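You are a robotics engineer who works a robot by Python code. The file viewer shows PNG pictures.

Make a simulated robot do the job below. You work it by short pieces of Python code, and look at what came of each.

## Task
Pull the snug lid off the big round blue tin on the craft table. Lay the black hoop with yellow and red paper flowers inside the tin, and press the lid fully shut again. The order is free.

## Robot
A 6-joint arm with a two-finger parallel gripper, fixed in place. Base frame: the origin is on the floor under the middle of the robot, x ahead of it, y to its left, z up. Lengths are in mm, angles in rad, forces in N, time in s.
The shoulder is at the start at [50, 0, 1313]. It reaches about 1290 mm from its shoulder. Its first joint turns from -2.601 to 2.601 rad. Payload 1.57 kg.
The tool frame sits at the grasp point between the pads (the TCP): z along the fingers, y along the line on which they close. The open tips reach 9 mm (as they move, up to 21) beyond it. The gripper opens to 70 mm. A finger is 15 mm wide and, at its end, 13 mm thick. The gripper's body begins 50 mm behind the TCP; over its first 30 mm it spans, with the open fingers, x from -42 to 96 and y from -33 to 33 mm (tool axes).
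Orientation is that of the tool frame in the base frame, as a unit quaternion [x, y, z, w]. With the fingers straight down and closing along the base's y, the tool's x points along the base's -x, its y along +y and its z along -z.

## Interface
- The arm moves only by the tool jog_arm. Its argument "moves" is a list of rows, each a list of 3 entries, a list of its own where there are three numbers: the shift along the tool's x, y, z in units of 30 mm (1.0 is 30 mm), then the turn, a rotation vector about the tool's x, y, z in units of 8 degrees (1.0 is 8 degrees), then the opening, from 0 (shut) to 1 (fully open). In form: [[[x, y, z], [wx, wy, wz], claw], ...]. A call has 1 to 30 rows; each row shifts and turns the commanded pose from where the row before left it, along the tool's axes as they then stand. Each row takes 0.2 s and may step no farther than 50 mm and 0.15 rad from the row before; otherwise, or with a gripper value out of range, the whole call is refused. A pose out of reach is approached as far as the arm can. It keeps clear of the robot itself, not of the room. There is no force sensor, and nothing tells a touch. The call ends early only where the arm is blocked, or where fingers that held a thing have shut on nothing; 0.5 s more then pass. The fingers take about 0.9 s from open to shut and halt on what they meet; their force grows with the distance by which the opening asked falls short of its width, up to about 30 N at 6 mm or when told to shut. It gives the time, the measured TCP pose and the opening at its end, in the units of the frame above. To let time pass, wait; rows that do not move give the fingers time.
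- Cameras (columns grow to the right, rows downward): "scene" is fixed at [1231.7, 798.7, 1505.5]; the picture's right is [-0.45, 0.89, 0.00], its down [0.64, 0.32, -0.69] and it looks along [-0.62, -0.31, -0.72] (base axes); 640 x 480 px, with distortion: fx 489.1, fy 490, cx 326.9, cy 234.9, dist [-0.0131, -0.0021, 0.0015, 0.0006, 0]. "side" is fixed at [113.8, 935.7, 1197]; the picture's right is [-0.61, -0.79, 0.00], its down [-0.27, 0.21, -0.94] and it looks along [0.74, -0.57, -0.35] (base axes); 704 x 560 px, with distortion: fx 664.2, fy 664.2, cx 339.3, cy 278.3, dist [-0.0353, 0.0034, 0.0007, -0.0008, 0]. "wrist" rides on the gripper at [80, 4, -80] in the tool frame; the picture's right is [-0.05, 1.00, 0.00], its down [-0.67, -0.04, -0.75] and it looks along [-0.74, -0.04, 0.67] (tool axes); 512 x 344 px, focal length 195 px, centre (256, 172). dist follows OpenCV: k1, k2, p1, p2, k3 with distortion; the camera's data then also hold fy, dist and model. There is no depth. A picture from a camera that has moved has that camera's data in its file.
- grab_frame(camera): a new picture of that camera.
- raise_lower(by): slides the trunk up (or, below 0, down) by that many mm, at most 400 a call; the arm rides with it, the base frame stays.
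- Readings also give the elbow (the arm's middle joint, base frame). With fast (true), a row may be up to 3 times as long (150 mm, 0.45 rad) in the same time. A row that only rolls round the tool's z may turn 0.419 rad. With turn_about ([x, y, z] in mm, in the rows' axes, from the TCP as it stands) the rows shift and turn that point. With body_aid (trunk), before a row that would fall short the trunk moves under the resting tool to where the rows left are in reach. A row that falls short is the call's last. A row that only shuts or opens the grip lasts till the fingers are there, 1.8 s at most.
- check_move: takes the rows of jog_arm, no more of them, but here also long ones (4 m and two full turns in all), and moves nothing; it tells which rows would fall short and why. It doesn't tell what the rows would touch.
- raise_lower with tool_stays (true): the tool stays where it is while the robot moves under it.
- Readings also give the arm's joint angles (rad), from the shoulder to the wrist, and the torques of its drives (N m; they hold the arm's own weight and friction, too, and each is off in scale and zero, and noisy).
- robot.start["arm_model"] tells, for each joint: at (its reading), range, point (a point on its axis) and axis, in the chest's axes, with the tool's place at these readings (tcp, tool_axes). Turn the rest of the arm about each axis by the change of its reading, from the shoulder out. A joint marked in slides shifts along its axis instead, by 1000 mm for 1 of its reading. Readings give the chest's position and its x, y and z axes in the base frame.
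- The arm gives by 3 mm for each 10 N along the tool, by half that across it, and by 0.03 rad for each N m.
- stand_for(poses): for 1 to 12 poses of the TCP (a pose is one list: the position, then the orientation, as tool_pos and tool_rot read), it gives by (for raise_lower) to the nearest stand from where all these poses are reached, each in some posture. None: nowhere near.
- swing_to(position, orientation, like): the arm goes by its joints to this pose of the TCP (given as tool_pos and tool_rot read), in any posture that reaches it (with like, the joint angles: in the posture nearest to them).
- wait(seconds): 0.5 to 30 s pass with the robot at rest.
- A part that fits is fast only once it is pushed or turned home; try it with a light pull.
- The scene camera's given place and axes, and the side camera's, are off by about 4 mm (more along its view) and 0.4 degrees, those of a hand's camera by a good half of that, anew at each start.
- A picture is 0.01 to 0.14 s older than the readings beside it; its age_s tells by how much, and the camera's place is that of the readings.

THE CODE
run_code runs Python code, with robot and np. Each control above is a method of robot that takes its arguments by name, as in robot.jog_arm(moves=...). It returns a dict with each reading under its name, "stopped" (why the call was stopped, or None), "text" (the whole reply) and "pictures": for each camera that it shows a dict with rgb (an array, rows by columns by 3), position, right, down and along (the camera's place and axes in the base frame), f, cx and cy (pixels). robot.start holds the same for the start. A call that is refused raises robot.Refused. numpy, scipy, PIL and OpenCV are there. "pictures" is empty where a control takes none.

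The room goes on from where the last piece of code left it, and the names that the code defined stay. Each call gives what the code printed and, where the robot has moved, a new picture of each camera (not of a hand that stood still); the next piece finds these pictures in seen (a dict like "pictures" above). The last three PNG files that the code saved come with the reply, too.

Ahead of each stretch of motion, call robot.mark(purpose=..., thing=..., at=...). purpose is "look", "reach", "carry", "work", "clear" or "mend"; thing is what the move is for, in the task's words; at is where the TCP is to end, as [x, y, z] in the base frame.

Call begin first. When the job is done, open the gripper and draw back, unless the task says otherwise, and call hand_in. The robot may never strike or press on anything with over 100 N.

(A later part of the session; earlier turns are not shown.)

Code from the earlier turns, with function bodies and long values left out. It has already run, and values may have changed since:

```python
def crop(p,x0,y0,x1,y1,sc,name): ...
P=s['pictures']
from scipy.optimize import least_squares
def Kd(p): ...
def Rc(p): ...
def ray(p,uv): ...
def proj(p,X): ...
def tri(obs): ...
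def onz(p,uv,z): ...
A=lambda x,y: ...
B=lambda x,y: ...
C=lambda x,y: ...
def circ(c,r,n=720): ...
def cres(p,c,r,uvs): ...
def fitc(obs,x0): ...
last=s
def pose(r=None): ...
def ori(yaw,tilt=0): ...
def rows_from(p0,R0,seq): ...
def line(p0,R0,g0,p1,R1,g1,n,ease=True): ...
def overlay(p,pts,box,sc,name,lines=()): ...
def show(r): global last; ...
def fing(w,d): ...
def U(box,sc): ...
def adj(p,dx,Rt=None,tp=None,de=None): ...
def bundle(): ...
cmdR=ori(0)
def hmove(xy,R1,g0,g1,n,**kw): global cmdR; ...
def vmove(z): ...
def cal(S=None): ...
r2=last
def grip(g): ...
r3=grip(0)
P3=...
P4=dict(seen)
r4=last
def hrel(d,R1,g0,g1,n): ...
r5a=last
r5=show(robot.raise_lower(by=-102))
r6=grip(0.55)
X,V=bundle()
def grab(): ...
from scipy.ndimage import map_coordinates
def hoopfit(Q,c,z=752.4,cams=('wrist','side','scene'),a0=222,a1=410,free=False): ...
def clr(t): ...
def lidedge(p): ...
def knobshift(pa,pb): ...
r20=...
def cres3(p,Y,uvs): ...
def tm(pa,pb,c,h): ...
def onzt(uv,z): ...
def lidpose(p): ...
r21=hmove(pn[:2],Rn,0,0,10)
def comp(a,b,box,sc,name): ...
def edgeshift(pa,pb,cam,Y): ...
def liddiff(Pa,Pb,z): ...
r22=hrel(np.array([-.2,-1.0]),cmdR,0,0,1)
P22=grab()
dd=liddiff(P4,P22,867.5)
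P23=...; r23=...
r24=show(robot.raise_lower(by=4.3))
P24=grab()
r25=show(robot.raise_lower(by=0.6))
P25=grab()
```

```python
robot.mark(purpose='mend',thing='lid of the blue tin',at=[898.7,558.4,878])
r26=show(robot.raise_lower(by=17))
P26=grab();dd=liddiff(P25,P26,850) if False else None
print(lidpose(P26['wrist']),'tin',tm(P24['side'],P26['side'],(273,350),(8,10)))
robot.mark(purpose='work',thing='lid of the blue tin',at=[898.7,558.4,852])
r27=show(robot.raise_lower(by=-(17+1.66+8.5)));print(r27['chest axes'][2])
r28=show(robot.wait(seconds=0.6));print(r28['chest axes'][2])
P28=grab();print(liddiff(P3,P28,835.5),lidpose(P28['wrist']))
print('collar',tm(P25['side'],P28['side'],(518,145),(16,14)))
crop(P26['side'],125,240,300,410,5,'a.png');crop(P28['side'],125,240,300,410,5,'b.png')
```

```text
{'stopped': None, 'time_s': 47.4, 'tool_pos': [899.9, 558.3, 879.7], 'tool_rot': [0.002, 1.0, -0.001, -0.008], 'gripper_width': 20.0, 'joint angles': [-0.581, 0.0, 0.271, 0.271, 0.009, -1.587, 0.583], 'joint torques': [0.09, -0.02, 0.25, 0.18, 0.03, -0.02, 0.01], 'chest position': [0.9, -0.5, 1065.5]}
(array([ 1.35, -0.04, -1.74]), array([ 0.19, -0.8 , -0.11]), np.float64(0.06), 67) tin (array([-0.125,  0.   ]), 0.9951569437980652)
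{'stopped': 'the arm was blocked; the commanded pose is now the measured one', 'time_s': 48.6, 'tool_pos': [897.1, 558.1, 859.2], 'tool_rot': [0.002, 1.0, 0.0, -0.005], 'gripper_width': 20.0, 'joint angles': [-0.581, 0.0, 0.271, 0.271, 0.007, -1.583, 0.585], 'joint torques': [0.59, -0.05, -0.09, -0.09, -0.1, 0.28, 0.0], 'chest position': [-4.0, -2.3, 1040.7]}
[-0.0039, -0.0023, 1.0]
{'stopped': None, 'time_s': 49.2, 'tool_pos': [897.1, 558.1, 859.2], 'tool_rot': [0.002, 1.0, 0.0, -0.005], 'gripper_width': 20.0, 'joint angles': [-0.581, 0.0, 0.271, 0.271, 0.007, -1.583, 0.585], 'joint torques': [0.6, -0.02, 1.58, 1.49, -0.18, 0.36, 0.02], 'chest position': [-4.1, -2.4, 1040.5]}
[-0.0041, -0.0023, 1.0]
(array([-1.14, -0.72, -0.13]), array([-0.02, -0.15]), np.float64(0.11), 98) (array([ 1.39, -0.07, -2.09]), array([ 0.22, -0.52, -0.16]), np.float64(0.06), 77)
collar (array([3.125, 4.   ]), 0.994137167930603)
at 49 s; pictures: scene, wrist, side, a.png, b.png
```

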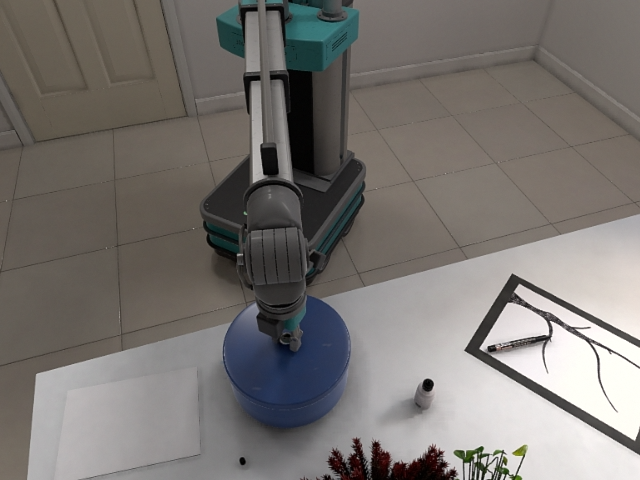

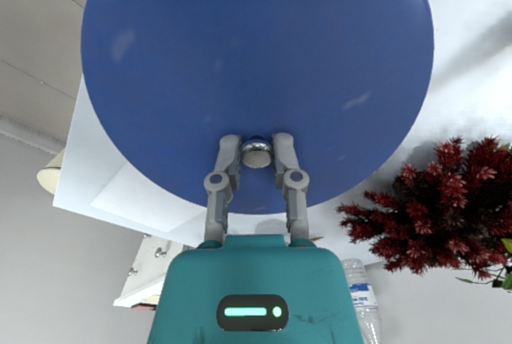

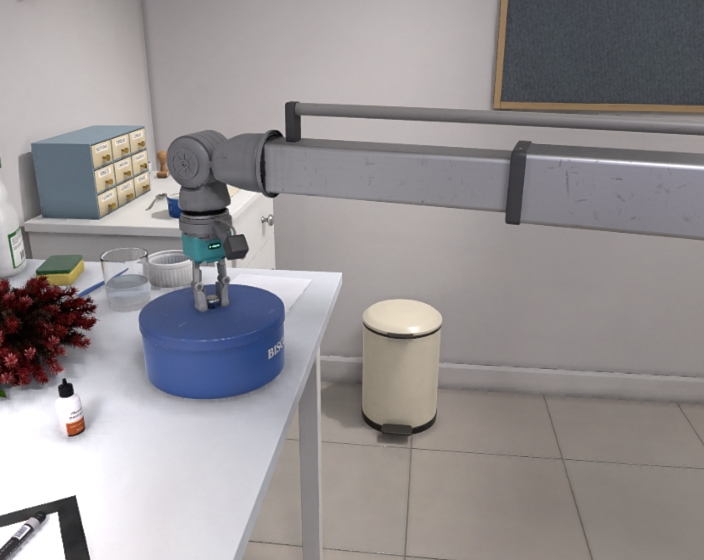

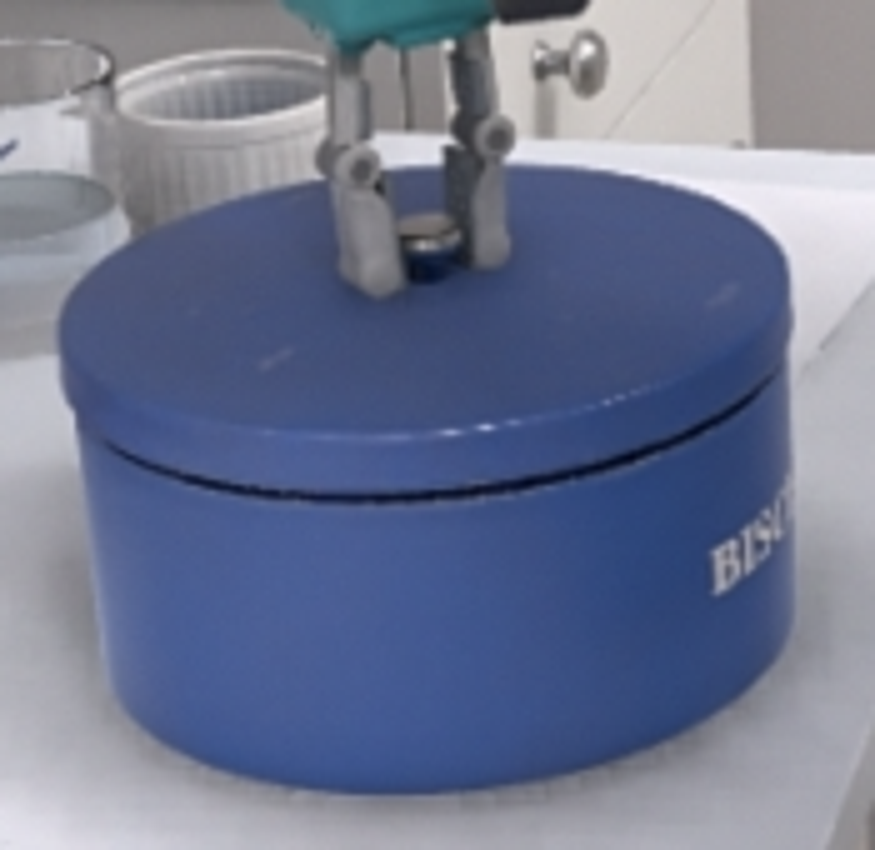

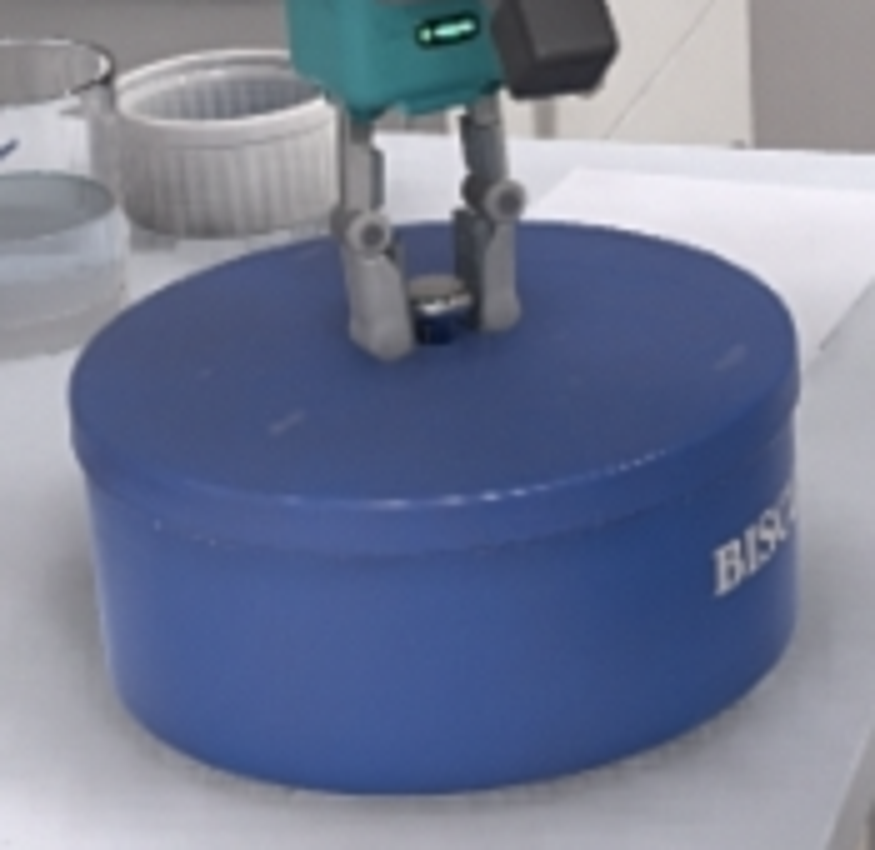

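```python
robot.mark(purpose='work',thing='lid of the blue tin',at=[898,558,860])
r29=show(robot.raise_lower(by=4.4));print(r29['chest axes'][2])
r30=show(robot.wait(seconds=0.6));print(r30['chest axes'][2])
P30=grab();print(liddiff(P3,P30,835.5),lidpose(P30['wrist']))
print('collar',tm(P24['side'],P30['side'],(518,145),(16,14)),tm(P24['side'],P28['side'],(518,145),(16,14)))
```

```text
{'stopped': None, 'time_s': 49.8, 'tool_pos': [899.0, 559.6, 859.4], 'tool_rot': [0.002, 1.0, 0.0, -0.005], 'gripper_width': 20.0, 'joint angles': [-0.581, 0.0, 0.269, 0.269, 0.005, -1.58, 0.585], 'joint torques': [0.59, -0.03, 4.41, 4.23, -0.08, 0.65, -0.02], 'chest position': [-1.0, -1.0, 1044.8]}
[-0.0013, -0.0008, 1.0]
{'stopped': None, 'time_s': 50.4, 'tool_pos': [899.1, 558.6, 859.6], 'tool_rot': [0.002, 1.0, 0.0, -0.005], 'gripper_width': 20.0, 'joint angles': [-0.581, 0.0, 0.271, 0.271, 0.005, -1.58, 0.585], 'joint torques': [0.42, -0.01, 3.84, 3.62, -0.08, 0.52, 0.02], 'chest position': [-0.7, -0.8, 1045.2]}
[-0.001, -0.0006, 1.0]
(array([0.73, 0.11, 0.04]), array([-0.01,  0.09]), np.float64(0.09), 99) (array([ 1.4 , -0.09, -2.08]), array([ 0.19, -0.53, -0.17]), np.float64(0.06), 76)
collar (array([0.375, 0.75 ]), 0.9970412254333496) (array([2.75, 2.25]), 0.9945349097251892)
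at 50 s; pictures: scene, wrist, side
```

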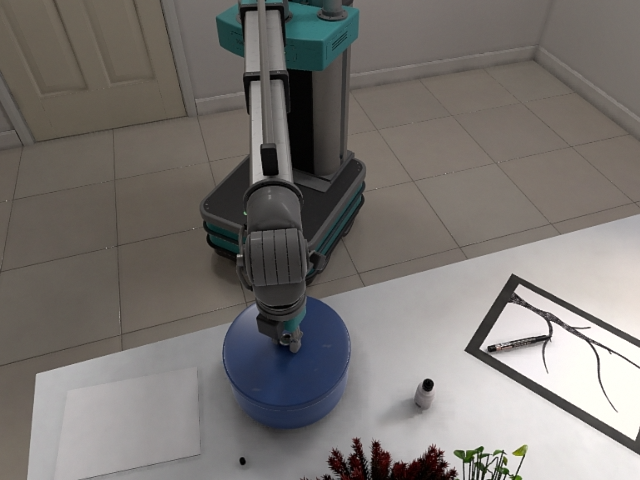

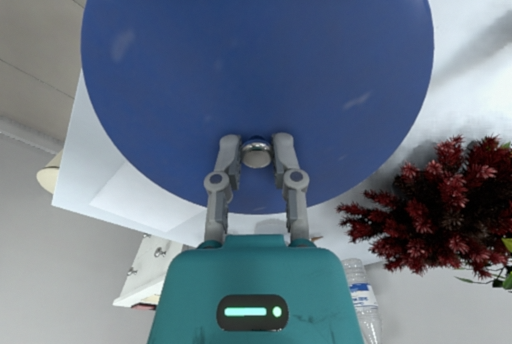

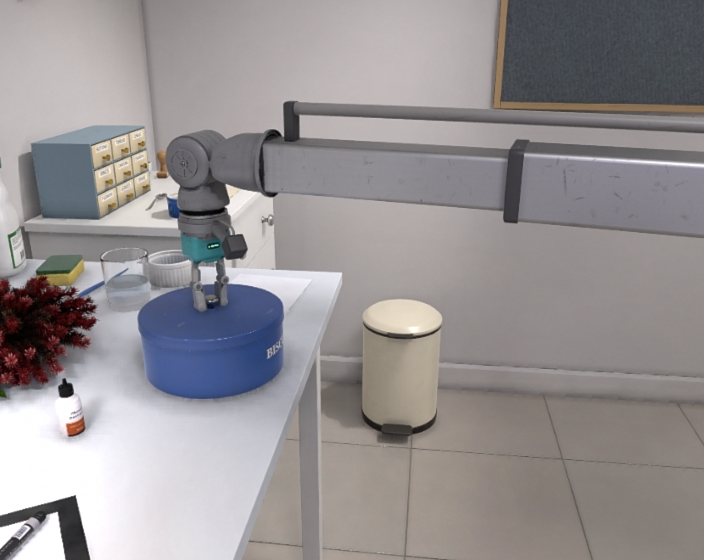

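```python
r31=show(robot.raise_lower(by=2.3));print(r31['chest axes'][2])
r32=show(robot.wait(seconds=0.6));print(r32['chest axes'][2])
P32=grab();print(liddiff(P3,P32,835.5),lidpose(P32['wrist']))
print('tin',tm(P30['side'],P32['side'],(273,350),(8,10)),'collar',tm(P24['side'],P32['side'],(518,145),(16,14)))
```

```text
{'stopped': None, 'time_s': 51.2, 'tool_pos': [900.9, 559.8, 860.4], 'tool_rot': [0.002, 1.0, 0.0, -0.004], 'gripper_width': 20.0, 'joint angles': [-0.581, 0.0, 0.271, 0.271, 0.005, -1.578, 0.585], 'joint torques': [-0.28, -0.02, 0.63, 0.46, -0.11, 0.05, 0.0], 'chest position': [-1.0, 0.8, 1046.5]}
[-0.0002, -0.0002, 1.0]
{'stopped': None, 'time_s': 51.8, 'tool_pos': [900.8, 559.8, 860.3], 'tool_rot': [0.002, 1.0, 0.0, -0.004], 'gripper_width': 20.0, 'joint angles': [-0.581, 0.0, 0.271, 0.271, 0.005, -1.578, 0.585], 'joint torques': [0.08, -0.03, -0.18, -0.26, 0.06, -0.1, 0.01], 'chest position': [-0.9, 0.8, 1046.6]}
[-0.0002, -0.0001, 1.0]
(array([2.57, 1.03, 0.98]), array([-0.02, -0.01]), np.float64(0.15), 88) (array([ 1.41, -0.08, -2.05]), array([ 0.19, -0.46, -0.16]), np.float64(0.05), 73)
tin (array([-1.125, -0.25 ]), 0.9828749895095825) collar (array([-1.  , -0.75]), 0.9977601170539856)
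at 52 s; pictures: scene, wrist, side
```

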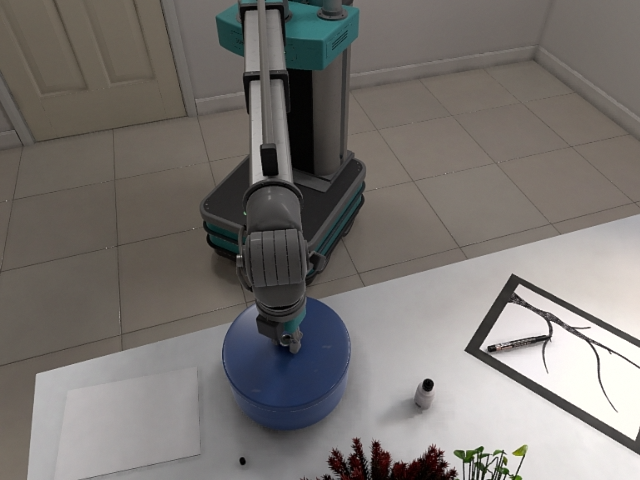

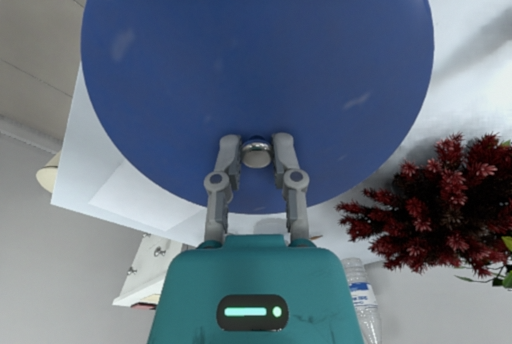

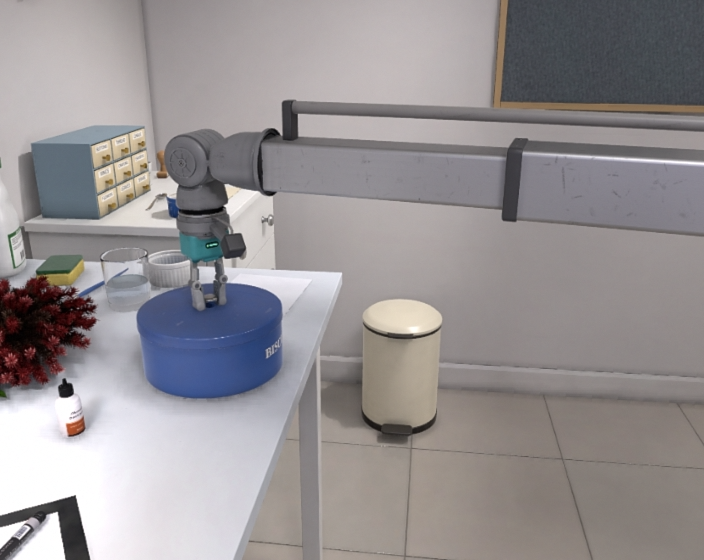

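```python
from scipy.ndimage import gaussian_filter
def direct(Pa,Pb,items,c,x0,dof=3):
    # photometric alignment of 3D edge/texture points under a rigid shift
    data=[]
    for k,v,Y in items:
        ga,gb=[gaussian_filter((p[k]['rgb'].astype(float)/255)**2.2,(.8,.8,0)) for p in(Pa,Pb)]
        q=proj(V[v],Y);o=np.array([(i,j) for i in range(-2,3) for j in range(-2,3)],float)
        uv=q[:,None]+o[None]
        from scipy.ndimage import spline_filter
        sa=spline_filter(ga[...,0]);sb=spline_filter(gb[...,0])
        a=map_coordinates(sa,[uv[...,1],uv[...,0]],order=3,prefilter=False);a=a-a.mean(1,keepdims=True);n=np.linalg.norm(a,axis=1);m=n>.05
        data.append((V[v],Y[m],a[m]/n[m,None],sb,o))
    def f(x):
        x=np.r_[x,0][:3];r=[]
        for cam,Y,a,sb,o in data:
            uv=proj(cam,Y+x)[:,None]+o[None];b=map_coordinates(sb,[uv[...,1],uv[...,0]],order=3,prefilter=False);b=b-b.mean(1,keepdims=True);b/=np.linalg.norm(b,axis=1)[:,None]
            r.append((a-b).ravel())
        return np.concatenate(r)
    return least_squares(f,np.array(x0,float)[:dof],loss='soft_l1',f_scale=.02,diff_step=None).x.round(2)
def arc(c,r,a0,a1,n=30):
    t=np.radians(np.linspace(a0,a1,n));return np.c_[c[0]+r*np.cos(t),c[1]+r*np.sin(t),np.full(n,c[2])]
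def tinitems(c):
    L=[]
    for k,v in(('side','sd'),('scene','sc')):
        d=V[v]['position'][:2]-c;a=np.degrees(np.arctan2(d[1],d[0]));h=np.degrees(np.arccos(96.3/np.linalg.norm(d)))
        Y=[arc([*c,750],96.2,a-h+10,a+h-10,40)]+[arc([*c,z],96.3,a-h,a+h,2) for z in range(758,812,6)]
        if k=='side': Y+=[arc([*c,z],96.3,205,232,8) for z in(785,790,795,800)]
        L.append((k,v,np.concatenate(Y)))
    return L
def liditems(c):
    L=[]
    for k,v in(('side','sd'),('scene','sc')):
        d=V[v]['position'][:2]-c;a=np.degrees(np.arctan2(d[1],d[0]))
        L.append((k,v,np.r_[arc([*c,835.5],98.9,a+82,a+150),arc([*c,835.5],98.9,a-150,a-82)]))
    return L
cc=np.array([897.5,558.8])
for n,PP,x0 in [('P23',P23,[-.4,-.3,0]),('P24',P24,[-.3,-.2,0]),('P25',P25,[-.2,-.2,1.6]),('P28',P28,[-1.1,-.7,0]),('P30',P30,[.7,.1,0]),('P32',P32,[2.5,1,.9])]:
    t_=direct(P3,PP,tinitems(cc),cc,[x0[0],x0[1],0.01]);l_=direct(P3,PP,liditems(cc),cc,np.array(x0)+.01)
    print(n,'tin',t_,'lid',l_,'lid-tin',(l_-t_).round(2))
comp(P30['side'],P32['side'],(125,240,300,410),6,'a.png')
```

```text
P23 tin [-0.49 -0.32  0.02] lid [-0.46 -0.32 -0.01] lid-tin [ 0.03  0.   -0.03]
P24 tin [-0.41 -0.29  0.03] lid [-0.4  -0.3   0.03] lid-tin [ 0.01 -0.01  0.  ]
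P25 tin [-0.29 -0.16  0.09] lid [-0.32 -0.36  1.69] lid-tin [-0.03 -0.2   1.6 ]
P28 tin [-1.15 -0.65  0.09] lid [-0.96 -0.73 -0.02] lid-tin [ 0.19 -0.08 -0.11]
P30 tin [0.59 0.1  0.1 ] lid [0.67 0.09 0.01] lid-tin [ 0.08 -0.01 -0.09]
P32 tin [2.3  0.81 0.09] lid [2.54 0.96 0.97] lid-tin [0.24 0.15 0.88]
at 52 s; pictures: a.png
```

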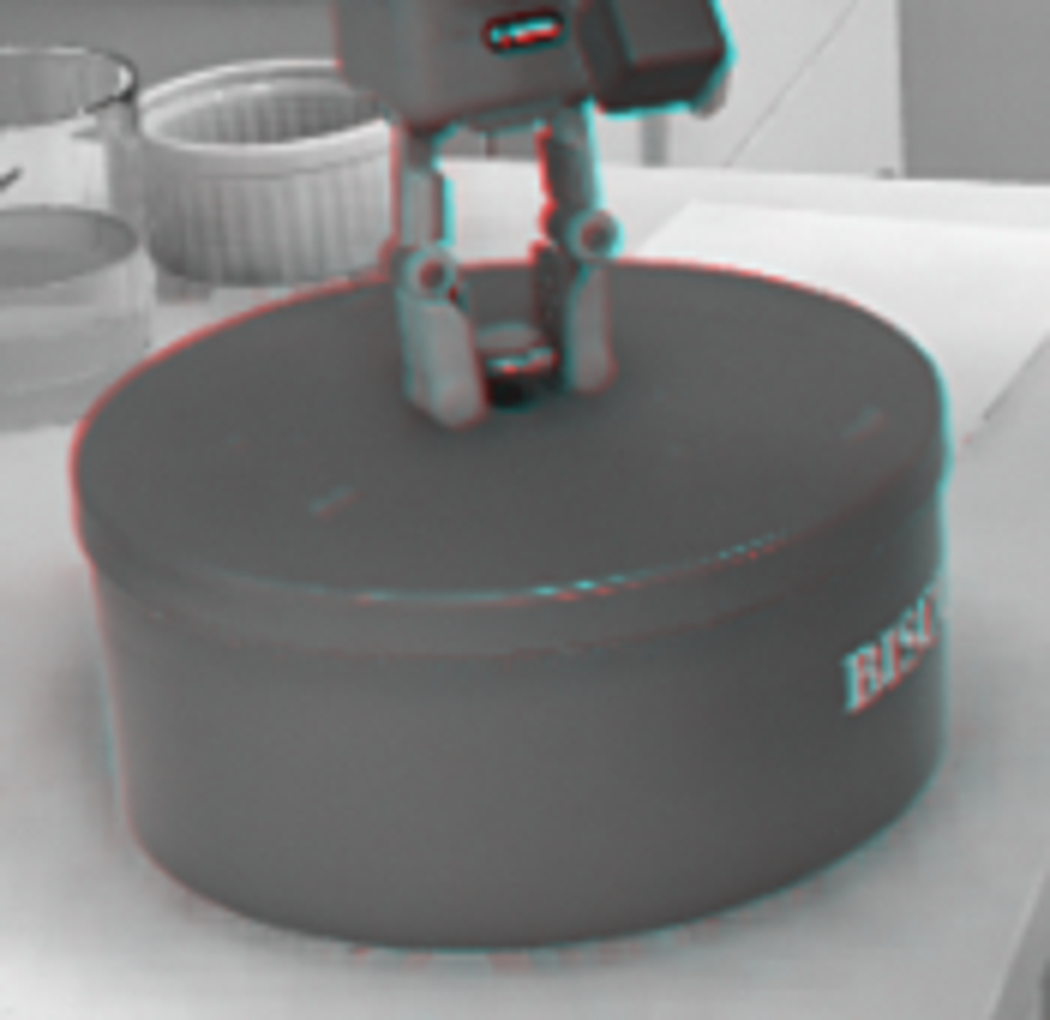

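```python
robot.mark(purpose='mend',thing='lid of the blue tin',at=[900.8,559.8,878])
r33=show(robot.raise_lower(by=19))
P33=grab()
robot.mark(purpose='work',thing='lid of the blue tin',at=[900.8,559.8,854])
r34=show(robot.raise_lower(by=-(19+.9+5.8)));print(r34['chest axes'][2])
P34=grab()
r35=show(robot.raise_lower(by=2.8));print(r35['chest axes'][2])
P35=grab()
for n,PP,x0 in [('P34',P34,[1,.3,0]),('P35',P35,[2,.8,0])]:
    t_=direct(P3,PP,tinitems(cc),cc,[x0[0],x0[1],0.01]);l_=direct(P3,PP,liditems(cc),cc,np.array(x0)+.01)
    print(n,'tin',t_,'lid',l_,'lid-tin',(l_-t_).round(2),liddiff(P3,PP,835.5))
crop(P33['side'],125,240,300,410,5,'a.png');crop(P35['side'],125,240,300,410,5,'b.png')
```

```text
{'stopped': None, 'time_s': 52.6, 'tool_pos': [902.2, 559.9, 880.1], 'tool_rot': [0.002, 1.0, 0.0, -0.005], 'gripper_width': 20.0, 'joint angles': [-0.581, 0.0, 0.271, 0.271, 0.005, -1.58, 0.585], 'joint torques': [0.0, -0.03, -0.24, -0.21, 0.01, -0.03, 0.01], 'chest position': [0.7, 0.3, 1065.1]}
{'stopped': None, 'time_s': 53.4, 'tool_pos': [900.7, 560.2, 860.1], 'tool_rot': [0.002, 1.0, 0.001, -0.002], 'gripper_width': 20.0, 'joint angles': [-0.581, 0.0, 0.271, 0.271, 0.005, -1.578, 0.585], 'joint torques': [-0.35, -0.05, -5.37, -5.55, 0.03, -0.98, 0.01], 'chest position': [-3.6, -1.8, 1041.4]}
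[-0.0035, -0.0021, 1.0]
{'stopped': None, 'time_s': 53.9, 'tool_pos': [900.7, 560.1, 860.1], 'tool_rot': [0.002, 1.0, 0.001, -0.002], 'gripper_width': 20.0, 'joint angles': [-0.581, 0.0, 0.271, 0.271, 0.005, -1.576, 0.585], 'joint torques': [0.04, 0.01, -3.61, -3.37, -0.01, -0.81, 0.01], 'chest position': [-2.3, -1.8, 1042.5]}
[-0.0026, -0.0015, 1.0]
P34 tin [1.94 0.52 0.04] lid [ 1.92  0.54 -0.06] lid-tin [-0.02  0.02 -0.1 ] (array([ 1.98,  0.57, -0.08]), array([0.  , 0.05]), np.float64(0.1), 94)
P35 tin [1.93 0.5  0.04] lid [ 1.91  0.52 -0.04] lid-tin [-0.02  0.02 -0.08] (array([ 2.03,  0.55, -0.  ]), array([0.04, 0.12]), np.float64(0.1), 94)
at 54 s; pictures: scene, wrist, side, a.png, b.png
```

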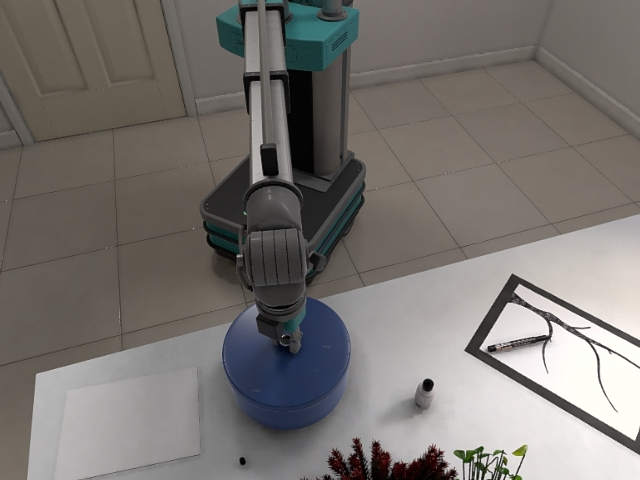

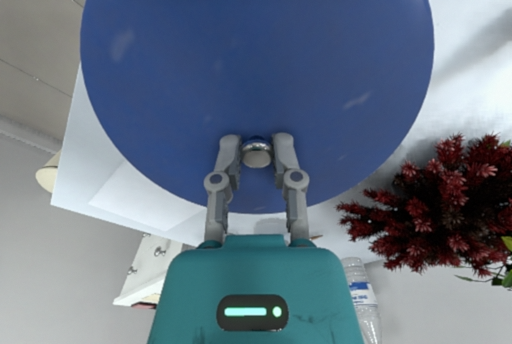

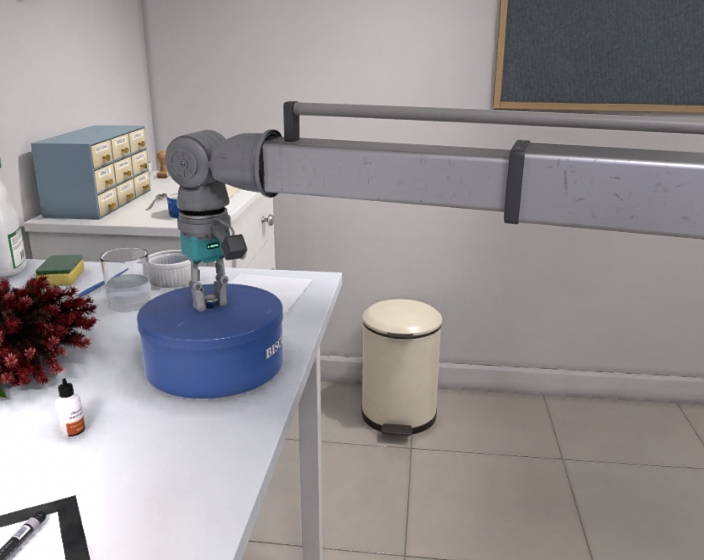

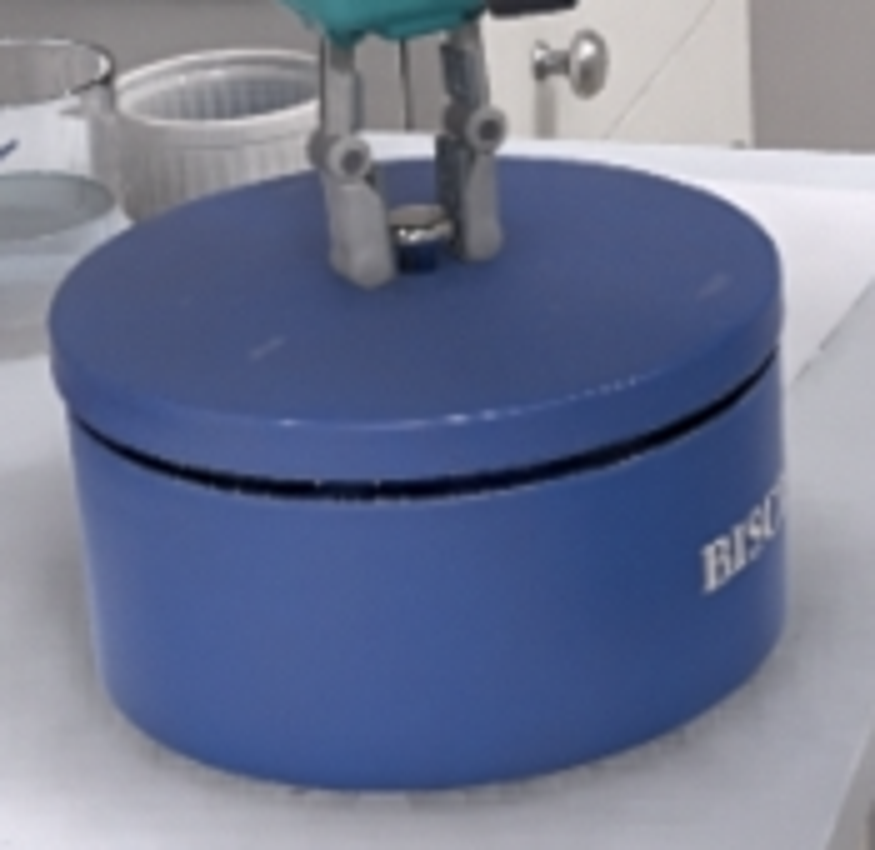

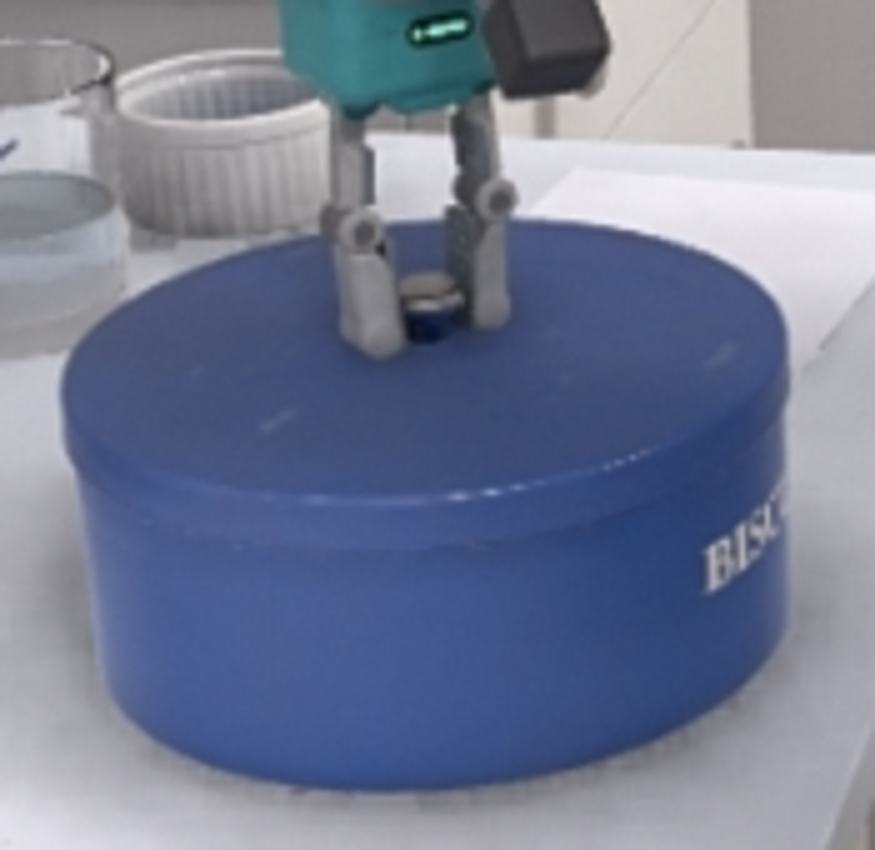

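```python
robot.mark(purpose='clear',thing='lid of the blue tin',at=[901,560,1000])
grip(1.0)
if last['gripper_width']>50: show(robot.raise_lower(by=143))
P36=grab()
t_=direct(P3,P36,tinitems(cc),cc,[2,.5,.01]);l_=direct(P3,P36,liditems(cc),cc,[2,.5,.01])
print('tin',t_,'lid',l_,'lid-tin',(l_-t_).round(2),liddiff(P,P36,835.5))
comp(P['scene'],P36['scene'],(0,200,640,480),2,'a.png');comp(P['side'],P36['side'],(0,150,400,560),3,'b.png');crop(P36['side'],125,260,300,410,6,'c.png')
```

```text
{'stopped': None, 'time_s': 55.1, 'tool_pos': [901.5, 559.6, 856.7], 'tool_rot': [0.002, 1.0, 0.0, -0.006], 'gripper_width': 70.0, 'joint angles': [-0.581, 0.0, 0.271, 0.271, 0.005, -1.58, 0.585], 'joint torques': [-0.07, -0.03, 0.04, 0.09, 0.01, -0.04, 0.01], 'chest position': [0.4, -0.2, 1042.7]}
{'stopped': None, 'time_s': 57.3, 'tool_pos': [900.7, 561.3, 999.4], 'tool_rot': [0.002, 1.0, 0.0, -0.006], 'gripper_width': 70.0, 'joint angles': [-0.581, 0.0, 0.271, 0.271, 0.005, -1.58, 0.585], 'joint torques': [-0.17, 0.0, -0.07, 0.04, 0.01, -0.05, 0.01], 'chest position': [0.3, -0.9, 1185.3]}
tin [1.96 0.49 0.07] lid [1.92 0.54 0.  ] lid-tin [-0.04  0.05 -0.07] (array([ 2.01,  0.47, -0.01]), array([0.01, 0.12]), np.float64(0.09), 102)
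at 57 s; pictures: scene, wrist, side, a.png, b.png, c.png
```

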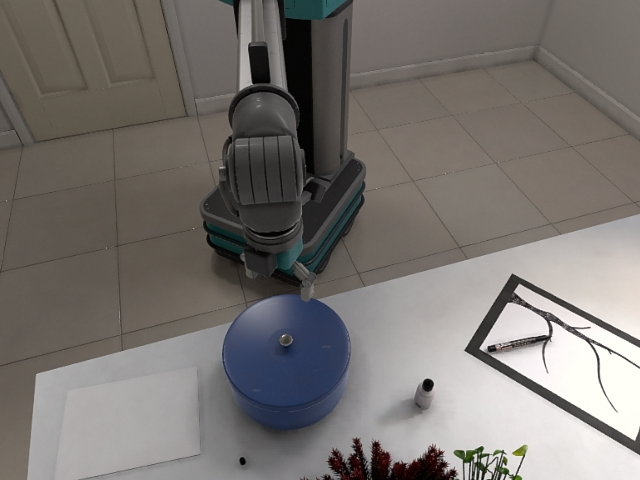

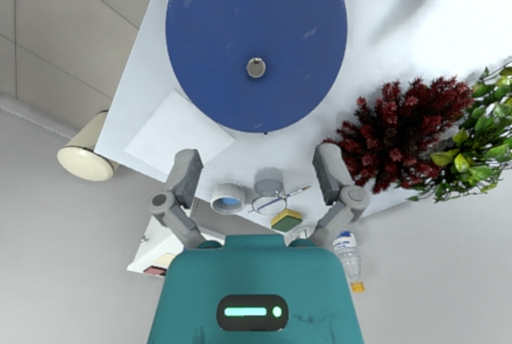

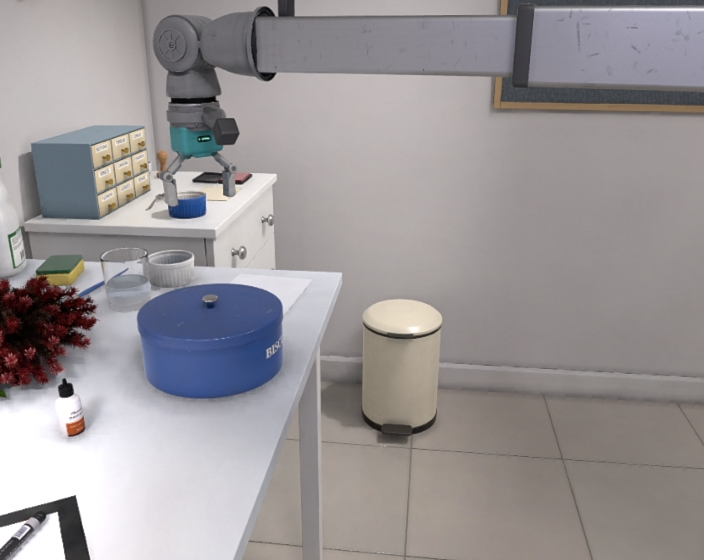

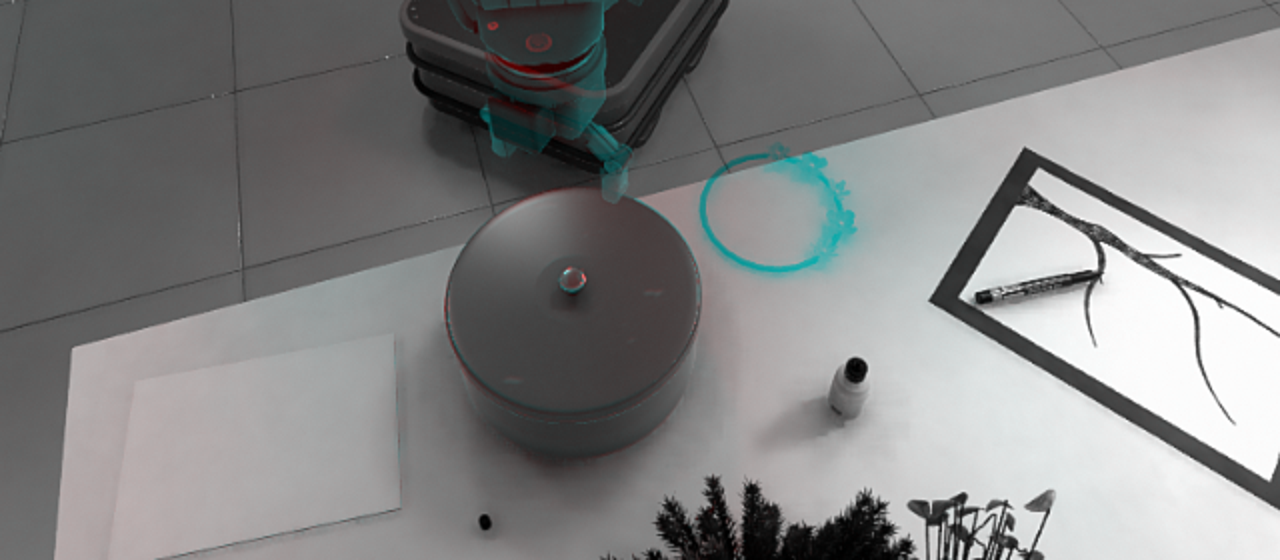

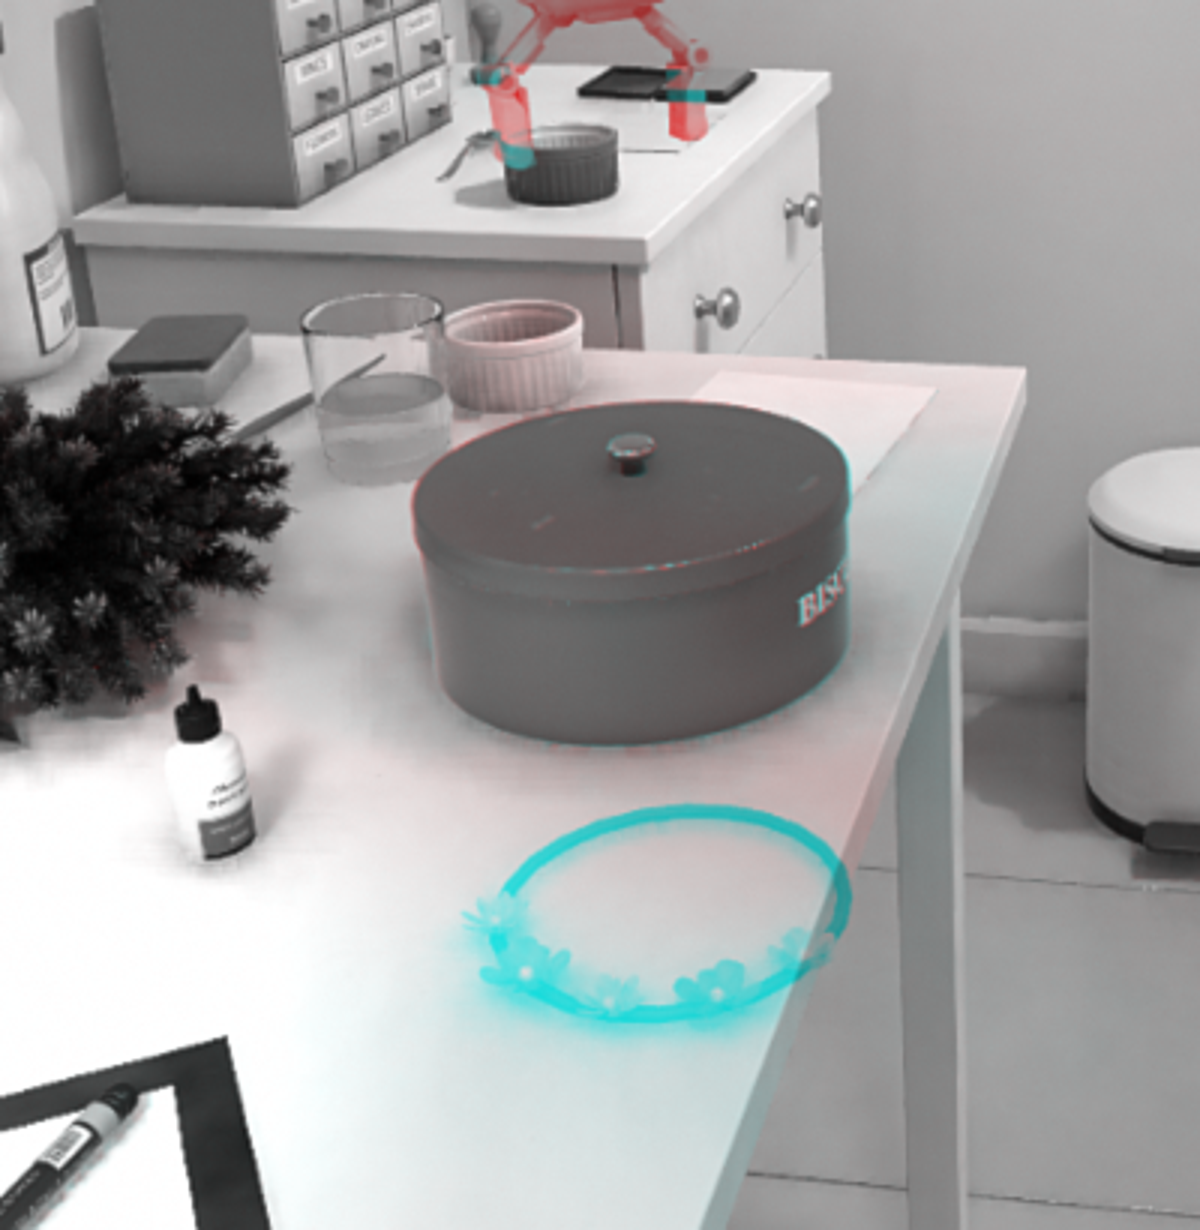

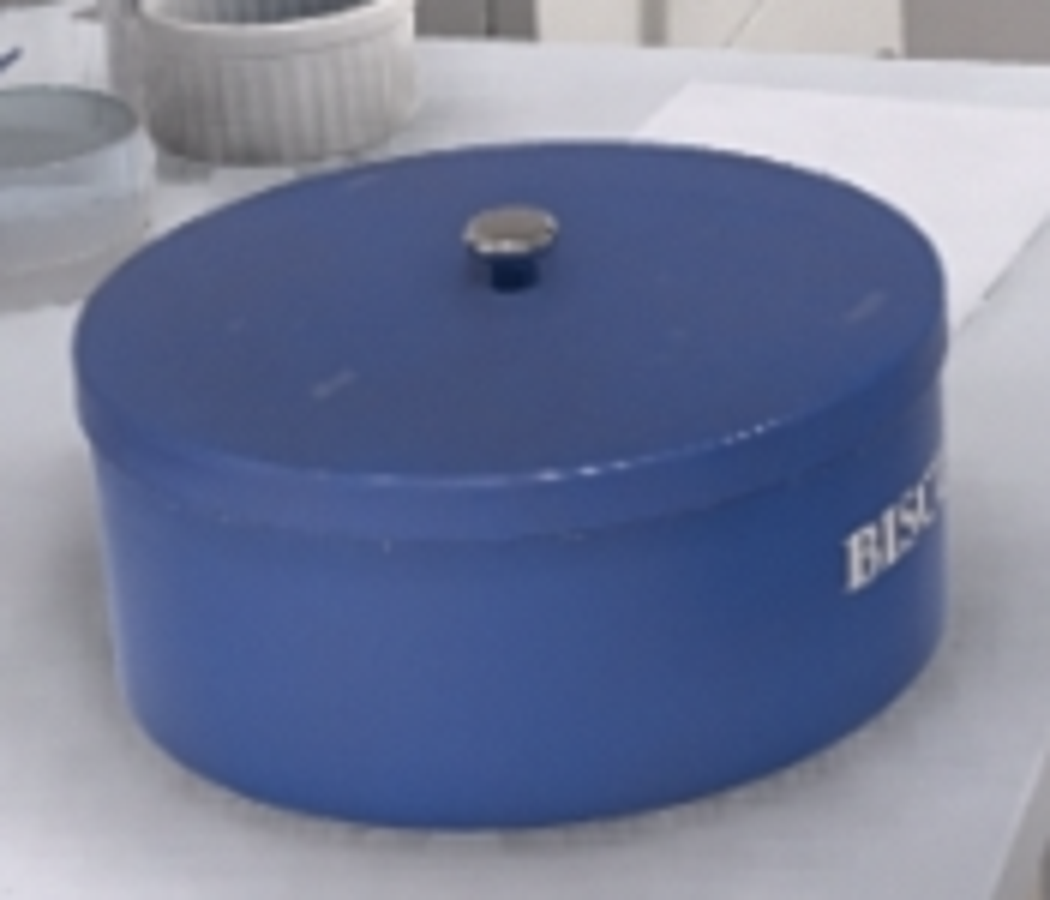

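Request:
hand_in()

```text
Handed in.
```

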